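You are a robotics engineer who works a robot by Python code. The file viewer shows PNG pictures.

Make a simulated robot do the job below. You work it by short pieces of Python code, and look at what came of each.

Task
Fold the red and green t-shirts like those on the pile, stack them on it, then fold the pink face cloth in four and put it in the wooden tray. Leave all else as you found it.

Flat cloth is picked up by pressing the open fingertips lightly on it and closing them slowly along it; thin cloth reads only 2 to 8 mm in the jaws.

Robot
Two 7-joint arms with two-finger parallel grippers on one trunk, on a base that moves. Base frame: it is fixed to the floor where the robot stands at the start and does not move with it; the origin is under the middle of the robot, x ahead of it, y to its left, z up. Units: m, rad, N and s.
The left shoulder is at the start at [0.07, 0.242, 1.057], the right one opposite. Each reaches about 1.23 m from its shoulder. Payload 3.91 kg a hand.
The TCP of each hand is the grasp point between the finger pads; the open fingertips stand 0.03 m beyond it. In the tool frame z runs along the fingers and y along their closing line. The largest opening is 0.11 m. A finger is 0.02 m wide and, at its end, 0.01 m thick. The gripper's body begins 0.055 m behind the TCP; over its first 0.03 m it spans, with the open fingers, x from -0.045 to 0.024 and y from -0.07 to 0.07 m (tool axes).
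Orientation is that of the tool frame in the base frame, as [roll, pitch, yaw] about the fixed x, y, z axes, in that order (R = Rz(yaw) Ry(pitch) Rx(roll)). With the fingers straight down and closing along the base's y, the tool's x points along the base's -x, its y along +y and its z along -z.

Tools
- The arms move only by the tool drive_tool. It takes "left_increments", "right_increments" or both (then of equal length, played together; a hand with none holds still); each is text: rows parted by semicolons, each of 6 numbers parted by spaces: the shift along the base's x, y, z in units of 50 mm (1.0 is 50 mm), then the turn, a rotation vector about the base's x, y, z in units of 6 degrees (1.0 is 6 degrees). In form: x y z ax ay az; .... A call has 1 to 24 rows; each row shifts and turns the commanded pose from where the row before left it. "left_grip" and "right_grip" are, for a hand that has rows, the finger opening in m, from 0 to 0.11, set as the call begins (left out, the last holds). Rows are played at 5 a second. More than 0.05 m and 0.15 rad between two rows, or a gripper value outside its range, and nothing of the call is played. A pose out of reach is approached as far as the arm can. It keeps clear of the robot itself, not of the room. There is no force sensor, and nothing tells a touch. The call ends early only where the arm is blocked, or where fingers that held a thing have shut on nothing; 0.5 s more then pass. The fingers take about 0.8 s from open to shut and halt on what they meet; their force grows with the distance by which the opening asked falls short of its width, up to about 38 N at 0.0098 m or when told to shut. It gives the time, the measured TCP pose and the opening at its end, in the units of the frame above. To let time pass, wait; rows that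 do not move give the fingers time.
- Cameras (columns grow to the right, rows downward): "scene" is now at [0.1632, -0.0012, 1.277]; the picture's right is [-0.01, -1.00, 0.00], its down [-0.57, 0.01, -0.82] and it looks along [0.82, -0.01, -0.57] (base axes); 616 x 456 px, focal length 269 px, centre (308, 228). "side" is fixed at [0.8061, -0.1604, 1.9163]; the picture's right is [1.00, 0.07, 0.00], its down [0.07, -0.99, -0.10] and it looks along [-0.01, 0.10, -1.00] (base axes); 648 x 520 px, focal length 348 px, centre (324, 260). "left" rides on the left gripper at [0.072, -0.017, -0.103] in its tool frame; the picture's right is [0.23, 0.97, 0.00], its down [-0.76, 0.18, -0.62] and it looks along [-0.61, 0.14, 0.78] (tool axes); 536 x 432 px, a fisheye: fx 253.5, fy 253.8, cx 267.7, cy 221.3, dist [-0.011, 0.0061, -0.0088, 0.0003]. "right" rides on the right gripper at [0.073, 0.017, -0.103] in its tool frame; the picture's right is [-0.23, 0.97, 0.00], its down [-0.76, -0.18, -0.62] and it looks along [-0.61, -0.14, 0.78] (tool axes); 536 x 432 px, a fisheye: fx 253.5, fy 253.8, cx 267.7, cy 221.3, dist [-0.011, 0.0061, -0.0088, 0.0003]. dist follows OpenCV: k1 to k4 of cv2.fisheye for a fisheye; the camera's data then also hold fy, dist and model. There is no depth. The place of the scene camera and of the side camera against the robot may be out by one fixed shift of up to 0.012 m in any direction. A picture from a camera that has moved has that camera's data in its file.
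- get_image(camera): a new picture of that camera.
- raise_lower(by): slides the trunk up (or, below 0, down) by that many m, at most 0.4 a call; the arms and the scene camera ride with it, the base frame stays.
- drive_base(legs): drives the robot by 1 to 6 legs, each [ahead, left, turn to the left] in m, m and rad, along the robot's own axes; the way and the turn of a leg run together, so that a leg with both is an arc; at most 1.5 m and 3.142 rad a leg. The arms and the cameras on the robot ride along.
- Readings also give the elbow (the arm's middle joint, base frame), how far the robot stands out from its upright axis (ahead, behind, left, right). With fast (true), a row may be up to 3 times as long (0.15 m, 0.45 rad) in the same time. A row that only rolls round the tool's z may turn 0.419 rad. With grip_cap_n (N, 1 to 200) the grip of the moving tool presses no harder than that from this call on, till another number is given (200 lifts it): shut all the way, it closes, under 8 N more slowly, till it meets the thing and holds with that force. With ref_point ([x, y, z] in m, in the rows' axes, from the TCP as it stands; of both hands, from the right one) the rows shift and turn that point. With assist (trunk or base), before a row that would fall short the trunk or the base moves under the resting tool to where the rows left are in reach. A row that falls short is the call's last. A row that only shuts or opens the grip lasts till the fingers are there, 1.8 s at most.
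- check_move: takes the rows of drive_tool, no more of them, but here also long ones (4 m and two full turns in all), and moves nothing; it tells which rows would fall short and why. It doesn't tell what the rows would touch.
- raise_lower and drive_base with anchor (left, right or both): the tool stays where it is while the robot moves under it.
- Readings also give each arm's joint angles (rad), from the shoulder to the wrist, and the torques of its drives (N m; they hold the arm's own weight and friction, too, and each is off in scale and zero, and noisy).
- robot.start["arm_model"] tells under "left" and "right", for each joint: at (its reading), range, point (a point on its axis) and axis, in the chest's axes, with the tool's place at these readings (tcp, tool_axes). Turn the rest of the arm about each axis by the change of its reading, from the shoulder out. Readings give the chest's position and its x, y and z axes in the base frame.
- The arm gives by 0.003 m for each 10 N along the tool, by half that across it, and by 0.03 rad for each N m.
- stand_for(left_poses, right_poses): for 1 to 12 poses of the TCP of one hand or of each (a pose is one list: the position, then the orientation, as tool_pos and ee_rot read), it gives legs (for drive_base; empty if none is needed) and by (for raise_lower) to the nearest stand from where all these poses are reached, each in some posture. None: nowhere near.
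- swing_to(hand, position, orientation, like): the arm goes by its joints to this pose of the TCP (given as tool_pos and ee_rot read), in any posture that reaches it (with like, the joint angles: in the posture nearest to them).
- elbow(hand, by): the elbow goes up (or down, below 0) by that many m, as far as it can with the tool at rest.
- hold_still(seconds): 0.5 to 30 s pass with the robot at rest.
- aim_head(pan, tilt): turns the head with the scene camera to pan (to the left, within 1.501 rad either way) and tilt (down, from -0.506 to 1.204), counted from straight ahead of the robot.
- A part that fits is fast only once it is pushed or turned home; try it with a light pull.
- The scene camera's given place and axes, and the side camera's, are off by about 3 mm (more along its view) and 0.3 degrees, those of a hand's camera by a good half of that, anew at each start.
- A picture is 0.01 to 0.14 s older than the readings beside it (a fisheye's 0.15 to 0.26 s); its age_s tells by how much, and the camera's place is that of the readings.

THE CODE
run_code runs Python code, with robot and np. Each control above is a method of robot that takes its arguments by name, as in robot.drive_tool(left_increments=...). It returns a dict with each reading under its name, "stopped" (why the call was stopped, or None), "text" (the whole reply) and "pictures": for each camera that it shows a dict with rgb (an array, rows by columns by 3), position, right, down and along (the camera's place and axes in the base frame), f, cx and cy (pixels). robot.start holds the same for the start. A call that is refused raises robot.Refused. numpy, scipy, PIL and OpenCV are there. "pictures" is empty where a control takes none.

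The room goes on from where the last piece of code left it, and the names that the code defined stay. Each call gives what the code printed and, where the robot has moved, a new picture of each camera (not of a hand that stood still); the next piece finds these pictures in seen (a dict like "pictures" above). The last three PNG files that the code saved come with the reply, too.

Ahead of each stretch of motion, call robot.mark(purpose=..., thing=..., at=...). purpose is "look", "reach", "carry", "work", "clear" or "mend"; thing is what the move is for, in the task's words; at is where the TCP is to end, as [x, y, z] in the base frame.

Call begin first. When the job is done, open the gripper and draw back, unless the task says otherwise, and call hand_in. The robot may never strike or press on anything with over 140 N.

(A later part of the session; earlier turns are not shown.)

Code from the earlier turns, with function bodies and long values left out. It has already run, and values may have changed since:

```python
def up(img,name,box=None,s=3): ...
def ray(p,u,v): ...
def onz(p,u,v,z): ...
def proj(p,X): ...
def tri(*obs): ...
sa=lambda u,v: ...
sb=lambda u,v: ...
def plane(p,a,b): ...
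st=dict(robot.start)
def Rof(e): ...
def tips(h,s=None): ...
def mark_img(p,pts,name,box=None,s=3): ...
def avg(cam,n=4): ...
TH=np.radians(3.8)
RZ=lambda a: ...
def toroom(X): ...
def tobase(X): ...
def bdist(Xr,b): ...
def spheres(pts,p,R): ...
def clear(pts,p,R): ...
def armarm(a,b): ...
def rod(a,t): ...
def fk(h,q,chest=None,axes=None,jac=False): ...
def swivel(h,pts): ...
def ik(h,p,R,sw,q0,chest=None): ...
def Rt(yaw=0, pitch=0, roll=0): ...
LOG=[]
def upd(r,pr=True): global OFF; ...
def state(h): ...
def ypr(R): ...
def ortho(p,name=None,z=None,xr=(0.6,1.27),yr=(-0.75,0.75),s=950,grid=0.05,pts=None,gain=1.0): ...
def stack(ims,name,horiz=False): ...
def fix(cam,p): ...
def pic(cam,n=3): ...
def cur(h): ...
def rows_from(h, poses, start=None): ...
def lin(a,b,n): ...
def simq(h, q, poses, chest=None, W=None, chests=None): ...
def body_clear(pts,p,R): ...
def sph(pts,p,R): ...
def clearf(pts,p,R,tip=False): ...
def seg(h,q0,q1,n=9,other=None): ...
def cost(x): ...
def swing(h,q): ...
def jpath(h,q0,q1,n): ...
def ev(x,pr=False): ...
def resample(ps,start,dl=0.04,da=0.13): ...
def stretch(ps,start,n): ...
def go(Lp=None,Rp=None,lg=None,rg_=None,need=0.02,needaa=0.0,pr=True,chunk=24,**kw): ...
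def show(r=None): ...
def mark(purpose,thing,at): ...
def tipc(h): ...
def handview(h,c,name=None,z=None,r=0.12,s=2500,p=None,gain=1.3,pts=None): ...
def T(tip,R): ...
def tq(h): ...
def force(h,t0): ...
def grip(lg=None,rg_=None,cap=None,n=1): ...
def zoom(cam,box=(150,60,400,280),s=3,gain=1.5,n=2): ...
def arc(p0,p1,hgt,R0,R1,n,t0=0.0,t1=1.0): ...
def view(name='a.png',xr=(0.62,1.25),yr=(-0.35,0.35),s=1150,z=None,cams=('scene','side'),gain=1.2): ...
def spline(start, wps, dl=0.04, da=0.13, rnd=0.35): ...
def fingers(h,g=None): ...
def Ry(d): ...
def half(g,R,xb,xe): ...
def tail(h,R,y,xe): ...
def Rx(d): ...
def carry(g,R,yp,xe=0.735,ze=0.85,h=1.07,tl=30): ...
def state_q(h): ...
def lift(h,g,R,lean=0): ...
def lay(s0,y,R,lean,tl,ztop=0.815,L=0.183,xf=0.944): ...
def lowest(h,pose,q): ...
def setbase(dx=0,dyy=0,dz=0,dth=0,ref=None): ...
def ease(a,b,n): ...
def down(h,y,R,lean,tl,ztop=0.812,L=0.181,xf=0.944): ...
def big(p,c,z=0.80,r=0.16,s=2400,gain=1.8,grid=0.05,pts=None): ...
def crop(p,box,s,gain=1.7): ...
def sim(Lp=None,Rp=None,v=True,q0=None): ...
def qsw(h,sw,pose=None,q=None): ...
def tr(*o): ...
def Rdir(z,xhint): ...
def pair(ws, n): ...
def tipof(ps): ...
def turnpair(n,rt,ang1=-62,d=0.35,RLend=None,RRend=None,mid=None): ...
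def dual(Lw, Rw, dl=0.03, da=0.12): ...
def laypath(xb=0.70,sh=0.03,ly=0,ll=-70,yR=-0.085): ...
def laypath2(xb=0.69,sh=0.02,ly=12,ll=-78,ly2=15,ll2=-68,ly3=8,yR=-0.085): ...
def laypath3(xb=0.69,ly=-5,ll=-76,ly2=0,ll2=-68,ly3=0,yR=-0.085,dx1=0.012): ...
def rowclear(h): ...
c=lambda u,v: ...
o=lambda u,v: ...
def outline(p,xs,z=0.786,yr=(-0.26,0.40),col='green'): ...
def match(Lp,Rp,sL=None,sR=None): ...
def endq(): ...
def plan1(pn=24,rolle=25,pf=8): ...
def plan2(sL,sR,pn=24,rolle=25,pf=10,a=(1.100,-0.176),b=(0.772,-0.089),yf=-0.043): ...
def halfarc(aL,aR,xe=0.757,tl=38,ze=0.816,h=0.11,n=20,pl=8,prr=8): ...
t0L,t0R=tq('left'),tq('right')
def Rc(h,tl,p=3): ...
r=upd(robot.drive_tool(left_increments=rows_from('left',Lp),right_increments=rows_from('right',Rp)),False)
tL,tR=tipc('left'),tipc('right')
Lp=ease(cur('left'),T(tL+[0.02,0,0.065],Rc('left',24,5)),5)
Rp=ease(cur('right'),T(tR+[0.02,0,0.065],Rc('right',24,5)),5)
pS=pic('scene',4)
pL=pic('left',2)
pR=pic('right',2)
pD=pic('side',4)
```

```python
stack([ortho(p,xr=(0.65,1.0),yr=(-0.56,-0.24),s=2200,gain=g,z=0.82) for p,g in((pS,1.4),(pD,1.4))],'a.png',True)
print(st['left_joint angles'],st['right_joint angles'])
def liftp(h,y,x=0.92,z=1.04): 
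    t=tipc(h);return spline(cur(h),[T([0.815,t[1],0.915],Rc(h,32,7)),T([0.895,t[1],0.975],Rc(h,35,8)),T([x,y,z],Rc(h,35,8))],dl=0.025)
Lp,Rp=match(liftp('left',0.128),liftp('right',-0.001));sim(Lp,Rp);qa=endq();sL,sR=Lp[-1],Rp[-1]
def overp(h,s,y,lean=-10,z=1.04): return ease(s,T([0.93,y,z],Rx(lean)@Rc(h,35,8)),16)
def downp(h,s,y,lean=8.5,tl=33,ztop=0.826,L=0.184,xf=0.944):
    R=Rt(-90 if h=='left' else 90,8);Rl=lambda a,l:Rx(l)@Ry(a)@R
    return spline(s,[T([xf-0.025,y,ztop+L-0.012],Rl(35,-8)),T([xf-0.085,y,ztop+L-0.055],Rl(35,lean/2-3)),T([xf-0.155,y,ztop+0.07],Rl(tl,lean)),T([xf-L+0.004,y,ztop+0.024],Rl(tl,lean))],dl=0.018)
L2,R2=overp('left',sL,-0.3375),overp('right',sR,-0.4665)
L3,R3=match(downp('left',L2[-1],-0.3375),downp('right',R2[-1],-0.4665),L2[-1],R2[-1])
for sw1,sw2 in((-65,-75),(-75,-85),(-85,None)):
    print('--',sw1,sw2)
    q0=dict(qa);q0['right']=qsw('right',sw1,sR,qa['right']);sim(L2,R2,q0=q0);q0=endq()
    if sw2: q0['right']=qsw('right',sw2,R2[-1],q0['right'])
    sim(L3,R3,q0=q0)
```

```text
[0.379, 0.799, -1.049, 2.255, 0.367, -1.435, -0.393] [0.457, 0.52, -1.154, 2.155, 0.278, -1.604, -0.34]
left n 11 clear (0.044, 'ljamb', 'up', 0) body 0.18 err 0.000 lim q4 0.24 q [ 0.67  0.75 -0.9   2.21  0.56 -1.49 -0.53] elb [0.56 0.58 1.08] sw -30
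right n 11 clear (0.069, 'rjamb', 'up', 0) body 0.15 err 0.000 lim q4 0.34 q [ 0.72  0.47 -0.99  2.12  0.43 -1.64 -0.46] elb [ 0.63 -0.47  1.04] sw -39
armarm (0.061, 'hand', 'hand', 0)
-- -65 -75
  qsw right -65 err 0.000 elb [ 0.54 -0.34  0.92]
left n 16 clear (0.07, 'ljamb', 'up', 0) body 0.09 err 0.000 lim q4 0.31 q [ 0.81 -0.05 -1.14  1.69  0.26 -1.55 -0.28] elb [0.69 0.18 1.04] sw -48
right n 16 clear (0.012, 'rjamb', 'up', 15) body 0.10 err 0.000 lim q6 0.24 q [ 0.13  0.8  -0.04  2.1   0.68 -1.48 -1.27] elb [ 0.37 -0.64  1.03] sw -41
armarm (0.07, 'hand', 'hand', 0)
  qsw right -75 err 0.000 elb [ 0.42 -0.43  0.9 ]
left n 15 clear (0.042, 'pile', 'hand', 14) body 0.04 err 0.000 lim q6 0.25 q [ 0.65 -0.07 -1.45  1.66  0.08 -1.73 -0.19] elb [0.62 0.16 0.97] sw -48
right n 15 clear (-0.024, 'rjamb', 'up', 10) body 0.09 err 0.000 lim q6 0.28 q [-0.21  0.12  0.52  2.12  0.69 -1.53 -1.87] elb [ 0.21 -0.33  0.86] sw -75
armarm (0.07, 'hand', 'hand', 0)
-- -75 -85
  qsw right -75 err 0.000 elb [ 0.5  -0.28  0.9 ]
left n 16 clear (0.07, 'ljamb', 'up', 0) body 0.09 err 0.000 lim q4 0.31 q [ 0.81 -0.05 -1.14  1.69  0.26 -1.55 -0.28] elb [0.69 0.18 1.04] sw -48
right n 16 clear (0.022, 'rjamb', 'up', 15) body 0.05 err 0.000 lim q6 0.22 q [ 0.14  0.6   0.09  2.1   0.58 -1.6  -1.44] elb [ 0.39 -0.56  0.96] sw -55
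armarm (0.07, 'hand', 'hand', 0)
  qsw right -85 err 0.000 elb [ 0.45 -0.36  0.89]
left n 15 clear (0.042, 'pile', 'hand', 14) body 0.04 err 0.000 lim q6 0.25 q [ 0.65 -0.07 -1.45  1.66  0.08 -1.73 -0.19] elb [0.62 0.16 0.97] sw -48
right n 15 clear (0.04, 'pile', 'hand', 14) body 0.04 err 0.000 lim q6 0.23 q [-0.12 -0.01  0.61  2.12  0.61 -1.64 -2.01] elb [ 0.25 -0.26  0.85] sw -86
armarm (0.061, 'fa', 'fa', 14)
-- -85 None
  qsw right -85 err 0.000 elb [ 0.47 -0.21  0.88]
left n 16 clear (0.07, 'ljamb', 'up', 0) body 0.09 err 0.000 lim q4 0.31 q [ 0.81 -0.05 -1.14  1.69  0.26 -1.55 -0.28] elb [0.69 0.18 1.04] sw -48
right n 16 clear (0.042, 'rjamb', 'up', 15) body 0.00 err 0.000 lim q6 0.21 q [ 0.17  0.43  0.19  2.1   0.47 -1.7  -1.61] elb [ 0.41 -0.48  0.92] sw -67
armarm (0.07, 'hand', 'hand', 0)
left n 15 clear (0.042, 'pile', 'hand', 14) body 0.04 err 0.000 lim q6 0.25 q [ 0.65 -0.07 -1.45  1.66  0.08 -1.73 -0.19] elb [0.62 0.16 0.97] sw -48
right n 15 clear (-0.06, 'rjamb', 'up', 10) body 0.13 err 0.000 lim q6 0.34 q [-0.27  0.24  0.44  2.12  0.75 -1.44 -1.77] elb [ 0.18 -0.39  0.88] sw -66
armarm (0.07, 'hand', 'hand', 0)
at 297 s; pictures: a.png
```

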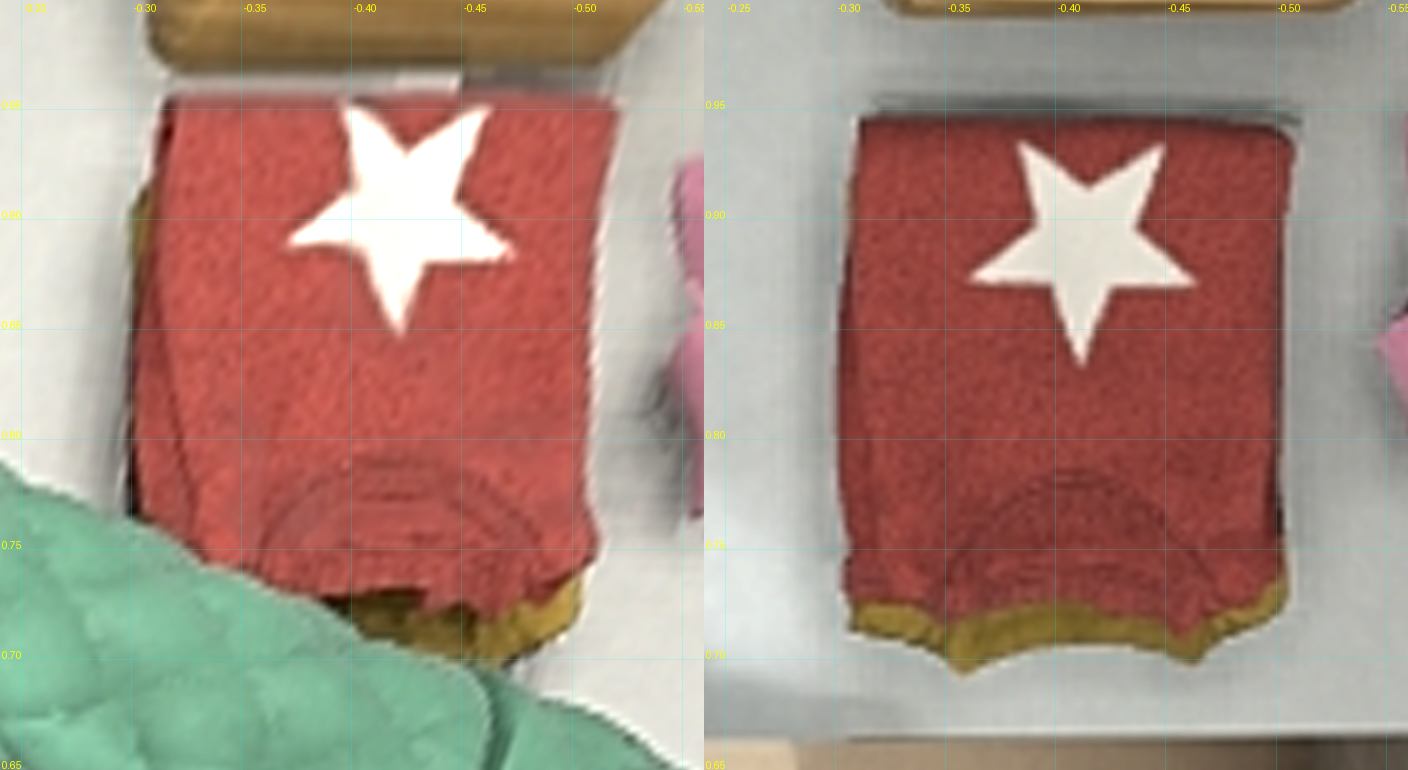

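```python
for L in LOG:
    p=toroom(L['right_tool_pos']);pl=toroom(L['left_tool_pos'])
    if pl[1]<-0.15 and p[1]<-0.3 or (p[2]>1.0 and abs(pl[1]-p[1]-0.13)<0.04):
        q=L['right_joint angles'];a_,B_,pts=fk('right',q)
        print(L['time_s'],p.round(3),ypr(RZ(-TH)@Rof(L['right_ee_rot'])).round(0),'elb',toroom(L['right_elbow']).round(2),'sw %.0f'%np.degrees(swivel('right',pts)),clear(pts,a_,B_),'body %.2f'%body_clear(pts,a_,B_),np.round(q,2),'L',np.round(L['left_joint angles'],2),L['chest position'][2])
def inv(p,x,y,z): return proj(p,tobase(np.array([[x,y,z]])))[0]
for a_,b_ in(((0.848,-0.423),(0.833,-0.411)),((0.889,-0.371),(0.872,-0.361)),((0.882,-0.474),(0.871,-0.463)),((0.951,-0.396),(0.934,-0.383)),((0.79,-0.42),(0.786,-0.41))):
    print(tr((pS,*inv(pS,*a_,0.82)),(pD,*inv(pD,*b_,0.82))))
```

```text
110.2 [ 0.883 -0.131  1.059] [ 95.   6. -35.] elb [ 0.51 -0.51  0.97] sw -49 (0.063, 'rjamb', 'up') body 0.20 [ 0.42  0.53 -0.61  2.25  0.4  -1.66 -0.76] L [ 1.24  0.66 -1.59  2.19  0.61 -1.39 -0.01] 1.3918
112.4 [ 0.883 -0.13   1.059] [ 94.   6. -35.] elb [ 0.43 -0.27  0.87] sw -84 (0.077, 'rjamb', 'sh') body 0.05 [ 0.19  0.06 -0.24  2.25  0.09 -1.79 -1.3 ] L [ 1.24  0.65 -1.59  2.19  0.61 -1.39 -0.01] 1.3917
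116.7 [ 0.914 -0.474  1.05 ] [ 95.  -3. -35.] elb [ 0.4  -0.47  0.91] sw -68 (0.04, 'rjamb', 'up') body 0.18 [ 0.15  0.41  0.21  2.1   0.46 -1.68 -1.64] L [ 1.2   0.05 -1.55  1.7   0.55 -1.36  0.13] 1.3915
118.1 [ 0.913 -0.474  1.05 ] [ 95.  -3. -35.] elb [ 0.43 -0.37  0.88] sw -83 (0.074, 'rjamb', 'up') body 0.11 [ 0.21  0.21  0.33  2.1   0.32 -1.76 -1.85] L [ 1.2   0.05 -1.56  1.7   0.55 -1.36  0.13] 1.3924
121.1 [ 0.801 -0.477  0.928] [ 94.  12. -35.] elb [ 0.3  -0.31  0.85] sw -84 (0.038, 'rjamb', 'up') body 0.07 [-0.04  0.07  0.53  2.13  0.56 -1.66 -1.91] L [ 1.1  -0.05 -1.73  1.69  0.51 -1.57  0.18] 1.3922
124.0 [ 0.745 -0.475  0.862] [ 95.  16. -34.] elb [ 0.23 -0.28  0.85] sw -83 (0.039, 'pile', 'hand') body 0.05 [-0.16  0.01  0.59  2.11  0.64 -1.58 -1.99] L [ 1.02 -0.08 -1.81  1.66  0.46 -1.59  0.22] 1.392
129.7 [ 0.738 -0.475  0.859] [ 95.  16. -34.] elb [ 0.22 -0.28  0.86] sw -82 (0.037, 'rjamb', 'fa') body 0.05 [-0.18  0.01  0.59  2.11  0.65 -1.57 -2.  ] L [ 1.02 -0.08 -1.82  1.67  0.46 -1.6   0.22] 1.3919
130.9 [ 0.734 -0.476  0.86 ] [ 94.  16. -34.] elb [ 0.22 -0.28  0.86] sw -82 (0.034, 'rjamb', 'fa') body 0.05 [-0.18  0.01  0.59  2.12  0.65 -1.58 -1.99] L [ 1.01 -0.08 -1.82  1.67  0.46 -1.61  0.22] 1.3918
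132.0 [ 0.729 -0.468  0.923] [ 94.  16. -34.] elb [ 0.24 -0.29  0.86] sw -82 (0.034, 'rjamb', 'fa') body 0.05 [-0.15  0.03  0.6   2.22  0.66 -1.7  -1.91] L [ 1.07 -0.05 -1.78  1.81  0.5  -1.7   0.25] 1.3924
134.1 [ 0.729 -0.468  0.923] [ 94.  16. -34.] elb [ 0.24 -0.29  0.86] sw -82 (0.034, 'rjamb', 'fa') body 0.05 [-0.15  0.03  0.6   2.22  0.66 -1.7  -1.91] L [ 0.7  -0.03 -1.47  1.8   0.15 -1.82 -0.13] 1.3927
(array([ 0.831, -0.408,  0.846]), [0.0012, 0.0012])
(array([ 0.87 , -0.358,  0.847]), [0.0003, 0.0003])
(array([ 0.869, -0.46 ,  0.84 ]), [0.0017, 0.0017])
(array([ 0.93 , -0.38 ,  0.848]), [0.0016, 0.0016])
(array([ 0.784, -0.411,  0.832]), [0.0031, 0.0031])
at 297 s; pictures: none, as the robot has not moved
```

```python
def liftp(h,y,x=0.92,z=1.06): 
    t=tipc(h);return spline(cur(h),[T([0.815,t[1],0.915],Rc(h,32,7)),T([0.895,t[1],0.975],Rc(h,35,8)),T([0.91,t[1]-0.02,z],Rc(h,35,8)),T([x,y,z],Rx(-5)@Rc(h,35,8))],dl=0.027)
for ym in(-0.24,-0.30):
    Lp,Rp=match(liftp('left',ym+0.129),liftp('right',ym));sim(Lp,Rp);qa=endq();sL,sR=Lp[-1],Rp[-1]
    L2=ease(sL,T([0.93,-0.3375,1.06],Rx(-10)@Rc('left',35,8)),10);R2=ease(sR,T([0.93,-0.4665,1.06],Rx(-10)@Rc('right',35,8)),10)
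    L3,R3=match(downp('left',L2[-1],-0.3375,tl=27,ztop=0.836),downp('right',R2[-1],-0.4665,tl=27,ztop=0.836),L2[-1],R2[-1])
    for sw1 in(-88,-95):
        print('--',ym,sw1)
        q0=dict(qa);q0['right']=qsw('right',sw1,sR,qa['right']);sim(L2,R2,q0=q0);q0=endq()
        sim(L3,R3,q0=q0)
```

```text
left n 18 clear (0.044, 'ljamb', 'up', 0) body 0.16 err 0.000 lim q4 0.24 q [ 0.78  0.32 -1.04  2.05  0.4  -1.65 -0.37] elb [0.67 0.37 1.03] sw -42
right n 18 clear (-0.007, 'rwall', 'up', 17) body 0.16 err 0.000 lim q4 0.28 q [ 0.64  0.91 -0.81  2.23  0.65 -1.47 -0.63] elb [ 0.52 -0.66  1.13] sw -25
armarm (0.061, 'hand', 'hand', 0)
-- -0.24 -88
  qsw right -88 err 0.000 elb [ 0.45 -0.27  0.88]
left n 10 clear (0.076, 'shelf', 'fa', 9) body 0.09 err 0.000 lim q2 0.35 q [ 0.84 -0.05 -1.13  1.7   0.28 -1.57 -0.28] elb [0.7  0.17 1.05] sw -47
right n 10 clear (0.071, 'shelf', 'fa', 9) body 0.04 err 0.000 lim q6 0.14 q [ 0.24  0.25  0.3   2.12  0.34 -1.82 -1.79] elb [ 0.45 -0.39  0.9 ] sw -80
armarm (0.07, 'hand', 'hand', 0)
left n 15 clear (0.059, 'pile', 'hand', 14) body 0.04 err 0.000 lim q6 0.22 q [ 0.65 -0.08 -1.4   1.65  0.18 -1.76 -0.21] elb [0.62 0.15 0.97] sw -49
right n 15 clear (0.013, 'rjamb', 'up', 12) body 0.07 err 0.000 lim q6 0.22 q [-0.13  0.08  0.55  2.12  0.62 -1.72 -1.89] elb [ 0.25 -0.31  0.86] sw -80
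armarm (0.07, 'hand', 'hand', 0)
-- -0.24 -95
  qsw right -95 err 0.000 elb [ 0.45 -0.21  0.88]
left n 10 clear (0.076, 'shelf', 'fa', 9) body 0.09 err 0.000 lim q2 0.35 q [ 0.84 -0.05 -1.13  1.7   0.28 -1.57 -0.28] elb [0.7  0.17 1.05] sw -47
right n 10 clear (0.071, 'shelf', 'fa', 9) body 0.00 err 0.000 lim q6 0.13 q [ 0.28  0.16  0.36  2.12  0.26 -1.85 -1.9 ] elb [ 0.47 -0.35  0.89] sw -87
armarm (0.07, 'hand', 'hand', 0)
left n 15 clear (0.059, 'pile', 'hand', 14) body 0.04 err 0.000 lim q6 0.22 q [ 0.65 -0.08 -1.4   1.65  0.18 -1.76 -0.21] elb [0.62 0.15 0.97] sw -49
right n 15 clear (0.058, 'pile', 'hand', 14) body 0.04 err 0.000 lim q6 0.17 q [-0.07 -0.01  0.62  2.12  0.54 -1.78 -1.99] elb [ 0.28 -0.27  0.85] sw -88
armarm (0.062, 'fa', 'fa', 14)
left n 20 clear (0.044, 'ljamb', 'up', 0) body 0.14 err 0.000 lim q4 0.24 q [ 0.8   0.21 -1.08  1.97  0.36 -1.67 -0.35] elb [0.68 0.32 1.03] sw -43
right n 20 clear (-0.046, 'rwall', 'up', 19) body 0.16 err 0.000 lim q4 0.27 q [ 0.6   1.03 -0.75  2.22  0.72 -1.36 -0.68] elb [ 0.48 -0.7   1.16] sw -20
armarm (0.061, 'hand', 'hand', 0)
-- -0.3 -88
  qsw right -88 err 0.000 elb [ 0.45 -0.29  0.88]
left n 10 clear (0.076, 'shelf', 'fa', 9) body 0.09 err 0.000 lim q6 0.34 q [ 0.83 -0.05 -1.13  1.7   0.28 -1.57 -0.28] elb [0.7  0.17 1.05] sw -47
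right n 10 clear (0.071, 'shelf', 'fa', 9) body 0.06 err 0.000 lim q6 0.14 q [ 0.25  0.23  0.31  2.12  0.32 -1.83 -1.81] elb [ 0.45 -0.38  0.9 ] sw -82
armarm (0.07, 'hand', 'hand', 0)
left n 15 clear (0.059, 'pile', 'hand', 14) body 0.04 err 0.000 lim q6 0.22 q [ 0.65 -0.08 -1.4   1.65  0.18 -1.76 -0.21] elb [0.62 0.15 0.97] sw -49
right n 15 clear (0.025, 'rjamb', 'up', 12) body 0.07 err 0.000 lim q6 0.21 q [-0.12  0.06  0.56  2.12  0.6  -1.73 -1.91] elb [ 0.26 -0.3   0.85] sw -82
armarm (0.069, 'fa', 'fa', 14)
-- -0.3 -95
  qsw right -95 err 0.000 elb [ 0.46 -0.23  0.88]
left n 10 clear (0.076, 'shelf', 'fa', 9) body 0.09 err 0.000 lim q6 0.34 q [ 0.83 -0.05 -1.13  1.7   0.28 -1.57 -0.28] elb [0.7  0.17 1.05] sw -47
right n 10 clear (0.071, 'shelf', 'fa', 9) body 0.02 err 0.000 lim q6 0.12 q [ 0.29  0.14  0.37  2.12  0.24 -1.86 -1.92] elb [ 0.47 -0.34  0.89] sw -89
armarm (0.07, 'hand', 'hand', 0)
left n 15 clear (0.059, 'pile', 'hand', 14) body 0.04 err 0.000 lim q6 0.22 q [ 0.65 -0.08 -1.4   1.65  0.18 -1.76 -0.21] elb [0.62 0.15 0.97] sw -49
right n 15 clear (0.058, 'pile', 'hand', 14) body 0.03 err 0.000 lim q6 0.15 q [-0.05 -0.03  0.63  2.12  0.52 -1.79 -2.01] elb [ 0.29 -0.26  0.85] sw -90
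armarm (0.059, 'fa', 'fa', 14)
at 297 s; pictures: none, as the robot has not moved
```

```python
def liftp(h,y,x=0.905,z=1.06): 
    t=tipc(h);return spline(cur(h),[T([0.815,t[1],0.915],Rc(h,32,7)),T([0.895,t[1],0.975],Rc(h,35,8)),T([0.905,t[1]-0.03,z-0.01],Rc(h,35,8)),T([x,y,z],Rx(-2)@Rc(h,35,8))],dl=0.025)
Lp,Rp=match(liftp('left',0.019),liftp('right',-0.11));sim(Lp,Rp)
go(Lp,Rp,need=0.03)
qsw('right',-84)
pS=pic('scene',4);pL=pic('left',2);pR=pic('right',2)
stack([crop(pS,(240,130,400,290),4,1.6),crop(pL,(170,70,480,290),2.8,2.0)],'a.png',True)
```

```text
left n 14 clear (0.044, 'ljamb', 'up', 0) body 0.18 err 0.000 lim q4 0.24 q [ 0.73  0.55 -0.97  2.19  0.49 -1.63 -0.44] elb [0.62 0.49 1.05] sw -37
right n 14 clear (0.067, 'rjamb', 'up', 13) body 0.16 err 0.000 lim q4 0.28 q [ 0.69  0.67 -0.9   2.24  0.53 -1.61 -0.52] elb [ 0.59 -0.56  1.07] sw -33
armarm (0.061, 'hand', 'hand', 0)
t 301.3 base [0.2217, 0.0103, 0.064] chest 1.3918
left [0.8883 0.024  1.0843] ypr [-95.   8.  36.] gap 0.0051 elb [0.62 0.49 1.05] sw -36 (0.089, 'shelf', 'hand') q [ 0.72  0.55 -0.96  2.21  0.47 -1.63 -0.44] tq [26.36, 9.01, 12.91, 10.05]
right [ 0.8882 -0.1141  1.0835] ypr [ 95.   5. -35.] gap 0.0059 elb [ 0.59 -0.57  1.07] sw -33 (0.067, 'rjamb', 'up') q [ 0.69  0.68 -0.91  2.25  0.52 -1.61 -0.51] tq [34.61, 5.92, 12.03, 7.66]
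armarm (0.07, 'hand', 'hand')
  qsw right -84 err 0.000 elb [ 0.46 -0.26  0.88]
at 303 s; pictures: scene, right, left, side, a.png
```

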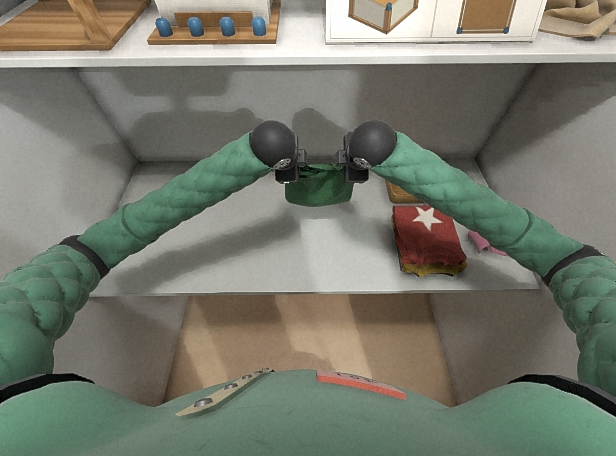

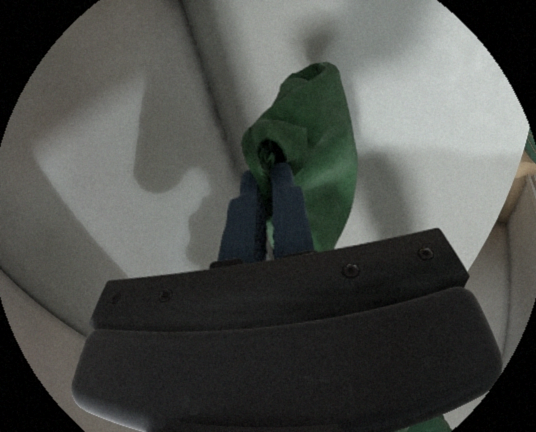

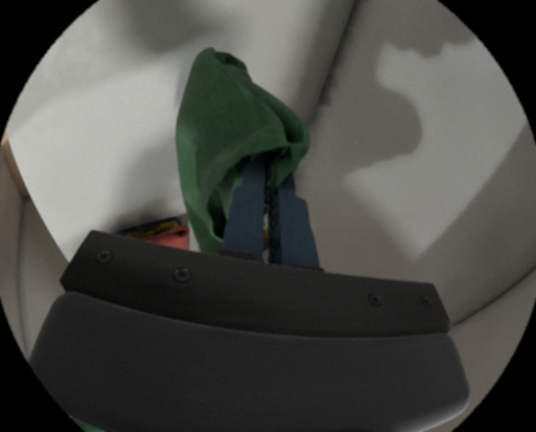

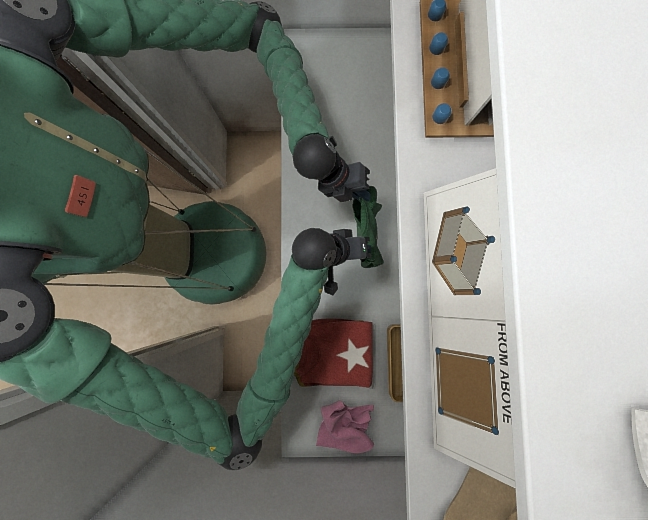

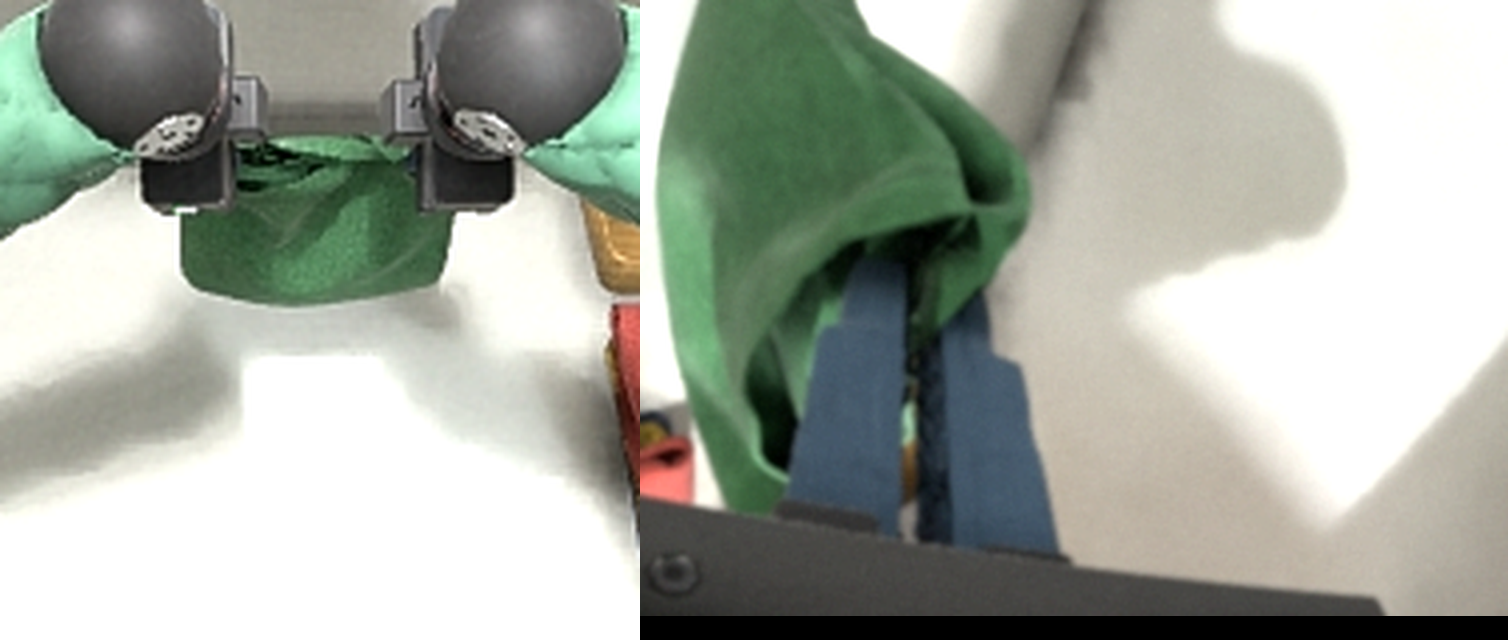

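```python
upd(robot.elbow(hand='right',by=-0.19))
L2=ease(cur('left'),T([0.93,-0.3385,1.06],Rx(-10)@Rc('left',35,8)),14);R2=ease(cur('right'),T([0.93,-0.4675,1.06],Rx(-10)@Rc('right',35,8)),14)
sim(L2,R2)
```

```text
t 305.0 base [0.2217, 0.0103, 0.064] chest 1.3928
left [0.8882 0.0267 1.0845] ypr [-95.   8.  36.] gap 0.0051 elb [0.62 0.49 1.05] sw -37 (0.086, 'ljamb', 'up') q [ 0.72  0.55 -0.97  2.21  0.47 -1.63 -0.44] tq [26.72, 7.84, 12.14, 10.33]
right [ 0.8882 -0.1112  1.0844] ypr [ 95.   4. -35.] gap 0.0057 elb [ 0.46 -0.28  0.88] sw -82 (0.079, 'rjamb', 'sh') q [ 0.25  0.07 -0.3   2.25  0.06 -1.85 -1.27] tq [27.24, -4.47, -0.51, 11.13]
armarm (0.07, 'hand', 'hand')
left n 14 clear (0.076, 'shelf', 'fa', 13) body 0.09 err 0.000 lim q4 0.31 q [ 0.83 -0.05 -1.13  1.71  0.27 -1.58 -0.28] elb [0.7  0.17 1.04] sw -48
right n 14 clear (0.048, 'rjamb', 'up', 13) body 0.05 err 0.000 lim q6 0.15 q [ 0.19  0.42  0.21  2.12  0.47 -1.75 -1.62] elb [ 0.42 -0.48  0.92] sw -68
armarm (0.07, 'hand', 'hand', 0)
at 305 s; pictures: scene, side
```

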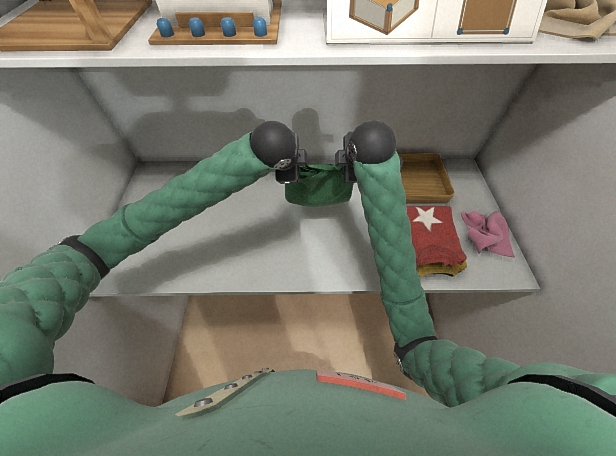

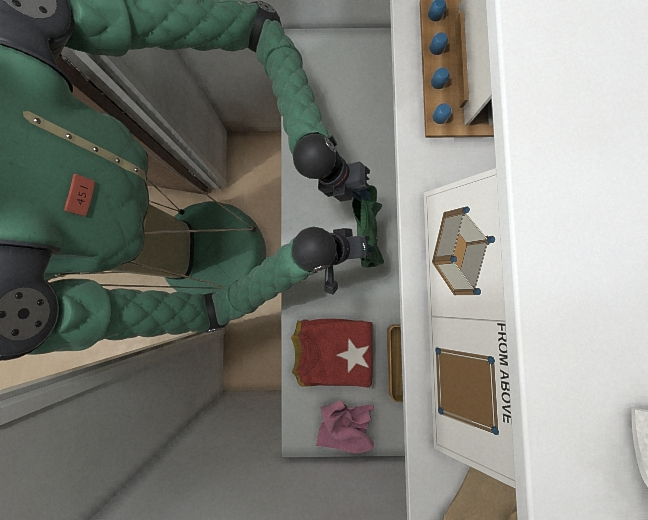

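```python
L2=ease(cur('left'),T([0.93,-0.3385,1.055],Rx(-10)@Rc('left',36,8)),14);R2=ease(cur('right'),T([0.93,-0.4675,1.055],Rx(-10)@Rc('right',36,8)),14)
go(L2,R2,need=0.03)
q=qsw('right',-87)
pS=pic('scene',4);pL=pic('left',2);pR=pic('right',2);pD=pic('side',4)
stack([crop(pS,(370,130,530,290),4,1.6),crop(pD,(280,290,420,420),5,1.6)],'a.png',True)
stack([crop(pL,(100,0,400,260),2.8,2.0),crop(pR,(150,0,450,260),2.8,2.0)],'b.png',True)
```

```text
t 310.3 base [0.2217, 0.0103, 0.064] chest 1.3919
left [ 0.9125 -0.3333  1.0778] ypr [-95.  16.  37.] gap 0.0051 elb [0.69 0.18 1.04] sw -48 (0.084, 'shelf', 'fa') q [ 0.82 -0.05 -1.14  1.72  0.24 -1.57 -0.28] tq [30.79, -20.1, 11.31, 12.64]
right [ 0.9124 -0.4694  1.0792] ypr [ 95.  -3. -36.] gap 0.0057 elb [ 0.41 -0.48  0.92] sw -68 (0.042, 'rjamb', 'up') q [ 0.18  0.42  0.21  2.13  0.47 -1.71 -1.61] tq [25.76, 15.88, 4.67, 11.52]
armarm (0.069, 'hand', 'hand')
  qsw right -87 err 0.000 elb [ 0.46 -0.35  0.89]
at 311 s; pictures: scene, right, left, side, a.png, b.png
```

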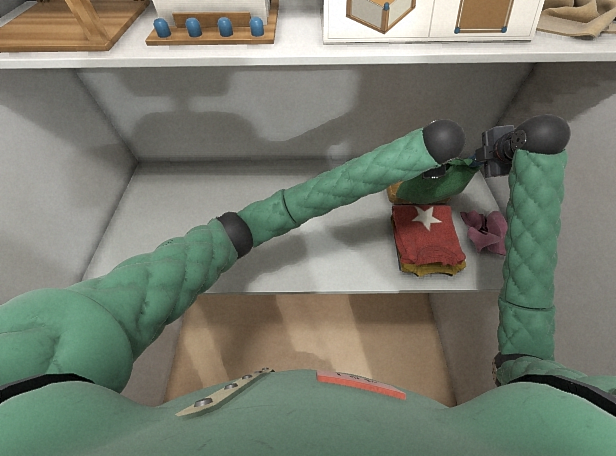

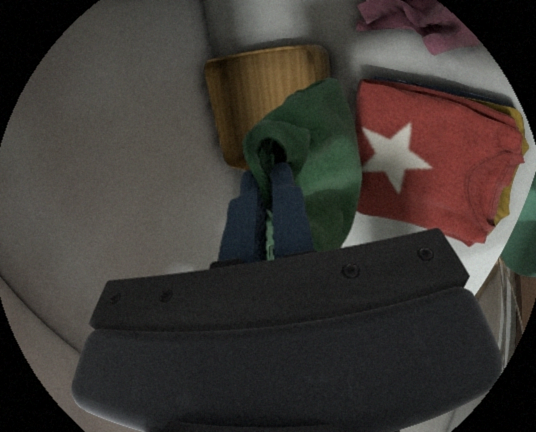

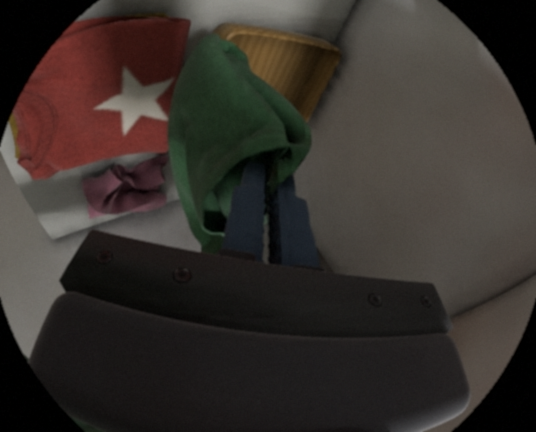

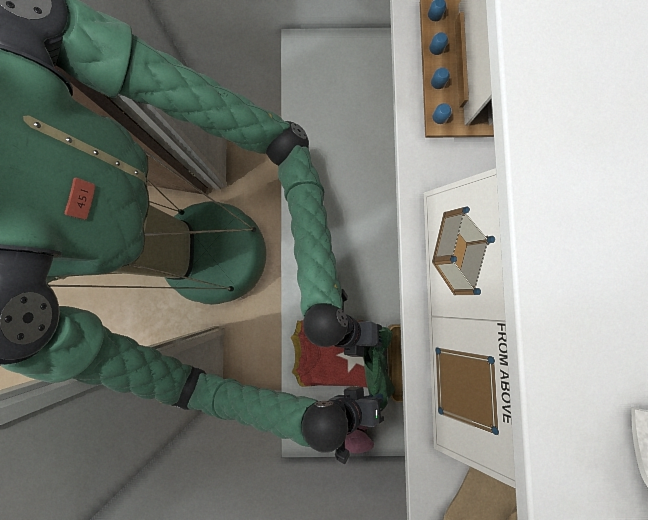

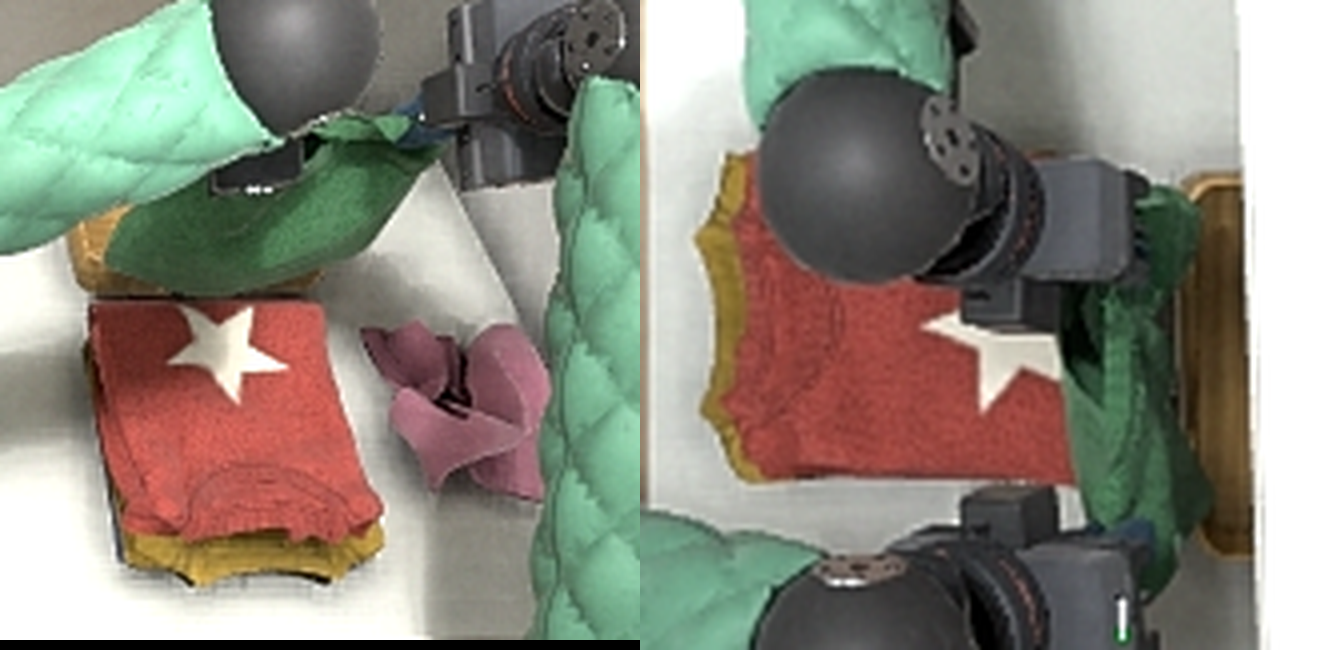

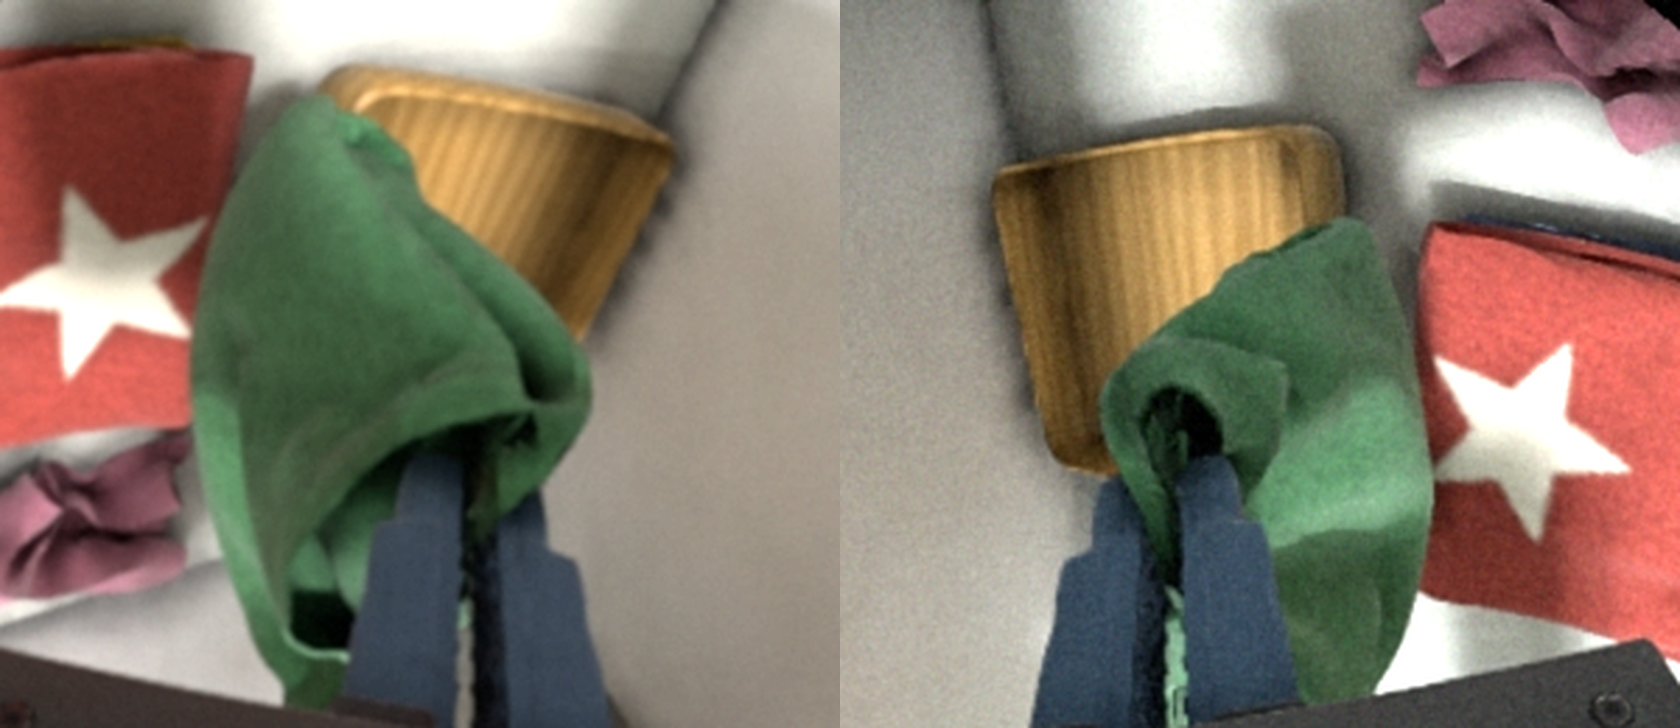

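```python
print('low left',tr((pS,370+108/4,130+270/4),(pL,100+312/2.8,97/2.8)))
print('low right',tr((pS,370+345/4,130+268/4),(pR,150+(1358-840)/2.8,220/2.8)))
print('low right b',tr((pS,370+368/4,130+250/4),(pR,150+(1358-840)/2.8,220/2.8)))
print('red far left',tr((pS,370+94/4,130+302/4),(pL,100+252/2.8,56/2.8)))
print('red far right',tr((pS,370+322/4,130+305/4),(pR,150+(1435-840)/2.8,225/2.8)))
print(tipc('left'),tipc('right'))
upd(robot.elbow(hand='right',by=-0.033))
L3,R3=match(downp('left',cur('left'),-0.3385,tl=28,ztop=0.836),downp('right',cur('right'),-0.4675,tl=28,ztop=0.836))
sim(L3,R3);print(rowclear('right'))
```

```text
low left (array([ 0.971, -0.325,  0.846]), [0.0044, 0.0044])
low right (array([ 0.948, -0.51 ,  0.884]), [0.0075, 0.0075])
low right b (array([ 0.938, -0.513,  0.915]), [0.0048, 0.0048])
red far left (array([ 0.945, -0.31 ,  0.835]), [0.005, 0.005])
red far right (array([ 0.931, -0.504,  0.848]), [0.0028, 0.0028])
[ 0.92996692 -0.34159043  1.05484573] [ 0.92997237 -0.46936382  1.05488738]
t 312.7 base [0.2217, 0.0103, 0.064] chest 1.392
left [ 0.9126 -0.3328  1.0777] ypr [-95.  16.  37.] gap 0.0051 elb [0.69 0.17 1.04] sw -48 (0.084, 'shelf', 'fa') q [ 0.82 -0.05 -1.14  1.72  0.24 -1.57 -0.28] tq [30.56, -21.49, 11.15, 12.57]
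right [ 0.9131 -0.469   1.0798] ypr [ 95.  -3. -36.] gap 0.0057 elb [ 0.45 -0.36  0.89] sw -86 (0.073, 'rjamb', 'sh') q [ 0.25  0.18  0.35  2.13  0.29 -1.81 -1.87] tq [27.79, 9.16, -1.21, 11.84]
armarm (0.069, 'hand', 'hand')
left n 15 clear (0.058, 'pile', 'hand', 14) body 0.03 err 0.000 lim q6 0.21 q [ 0.65 -0.08 -1.4   1.68  0.15 -1.77 -0.21] elb [0.62 0.15 0.97] sw -49
right n 15 clear (0.053, 'rjamb', 'up', 13) body 0.05 err 0.000 lim q6 0.19 q [-0.09  0.01  0.6   2.14  0.57 -1.75 -1.97] elb [ 0.27 -0.28  0.85] sw -86
armarm (0.065, 'fa', 'fa', 14)
[0.073, 0.073, 0.073, 0.073, 0.073, 0.073, 0.073, 0.072, 0.069, 0.064, 0.059, 0.055, 0.053, 0.053, 0.055]
at 313 s; pictures: scene, side
```

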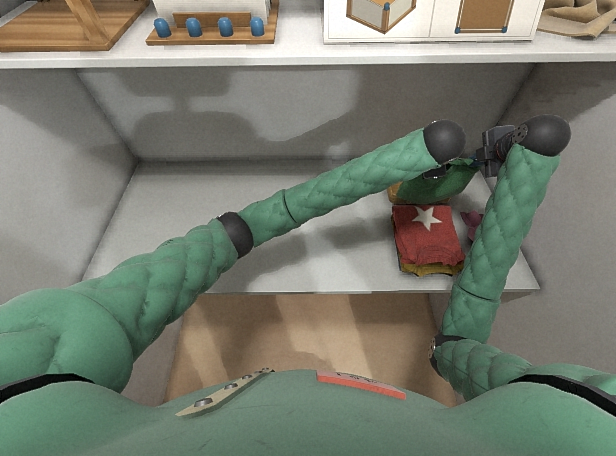

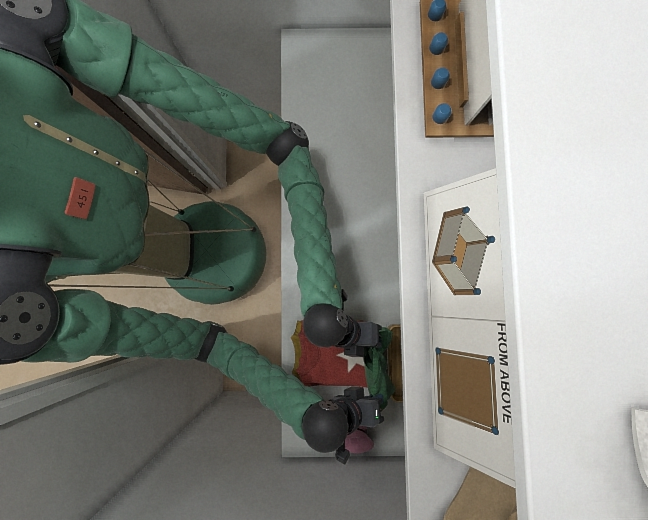

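```python
L3,R3=match(downp('left',cur('left'),-0.3375,tl=28,ztop=0.838,xf=0.941),downp('right',cur('right'),-0.4655,tl=28,ztop=0.838,xf=0.941))
print(np.c_[tipof(L3),tipof(R3)].round(3))
go(L3[:11],R3[:11],need=0.02)
pS=pic('scene',4);pL=pic('left',2);pR=pic('right',2);pD=pic('side',4)
stack([crop(pS,(370,170,500,300),5,1.6),ortho(pD,xr=(0.65,1.0),yr=(-0.56,-0.24),s=2000,gain=1.5,z=0.85)],'a.png',True)
stack([crop(pL,(100,30,460,290),2.4,2.0),crop(pR,(80,30,440,290),2.4,2.0)],'b.png',True)
```

```text
[[ 0.925 -0.34   1.038  0.925 -0.468  1.039]
 [ 0.918 -0.339  1.022  0.919 -0.467  1.023]
 [ 0.908 -0.338  1.008  0.909 -0.466  1.009]
 [ 0.896 -0.338  0.996  0.896 -0.466  0.996]
 [ 0.882 -0.338  0.986  0.883 -0.465  0.986]
 [ 0.868 -0.338  0.975  0.869 -0.465  0.976]
 [ 0.854 -0.338  0.965  0.855 -0.466  0.965]
 [ 0.841 -0.338  0.954  0.841 -0.466  0.954]
 [ 0.827 -0.338  0.942  0.827 -0.466  0.943]
 [ 0.813 -0.338  0.931  0.814 -0.466  0.931]
 [ 0.8   -0.338  0.919  0.801 -0.466  0.919]
 [ 0.788 -0.338  0.906  0.789 -0.466  0.906]
 [ 0.778 -0.338  0.892  0.778 -0.466  0.892]
 [ 0.769 -0.338  0.877  0.769 -0.466  0.877]
 [ 0.761 -0.338  0.862  0.761 -0.466  0.862]]
t 316.2 base [0.2217, 0.0103, 0.064] chest 1.3925
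left [ 0.7853 -0.3369  0.9447] ypr [-94.   0.  29.] gap 0.0051 elb [0.64 0.16 0.99] sw -48 (0.094, 'ljamb', 'sh') q [ 0.7  -0.08 -1.34  1.7   0.17 -1.78 -0.25] tq [26.12, -24.51, 10.11, 13.82]
right [ 0.785  -0.4726  0.9441] ypr [ 94.  14. -30.] gap 0.0057 elb [ 0.32 -0.29  0.85] sw -88 (0.059, 'rjamb', 'up') q [-0.    0.04  0.56  2.16  0.53 -1.81 -1.91] tq [16.91, 7.08, -1.74, 13.27]
armarm (0.068, 'fa', 'fa')
at 321 s; pictures: scene, right, left, side, a.png, b.png
```

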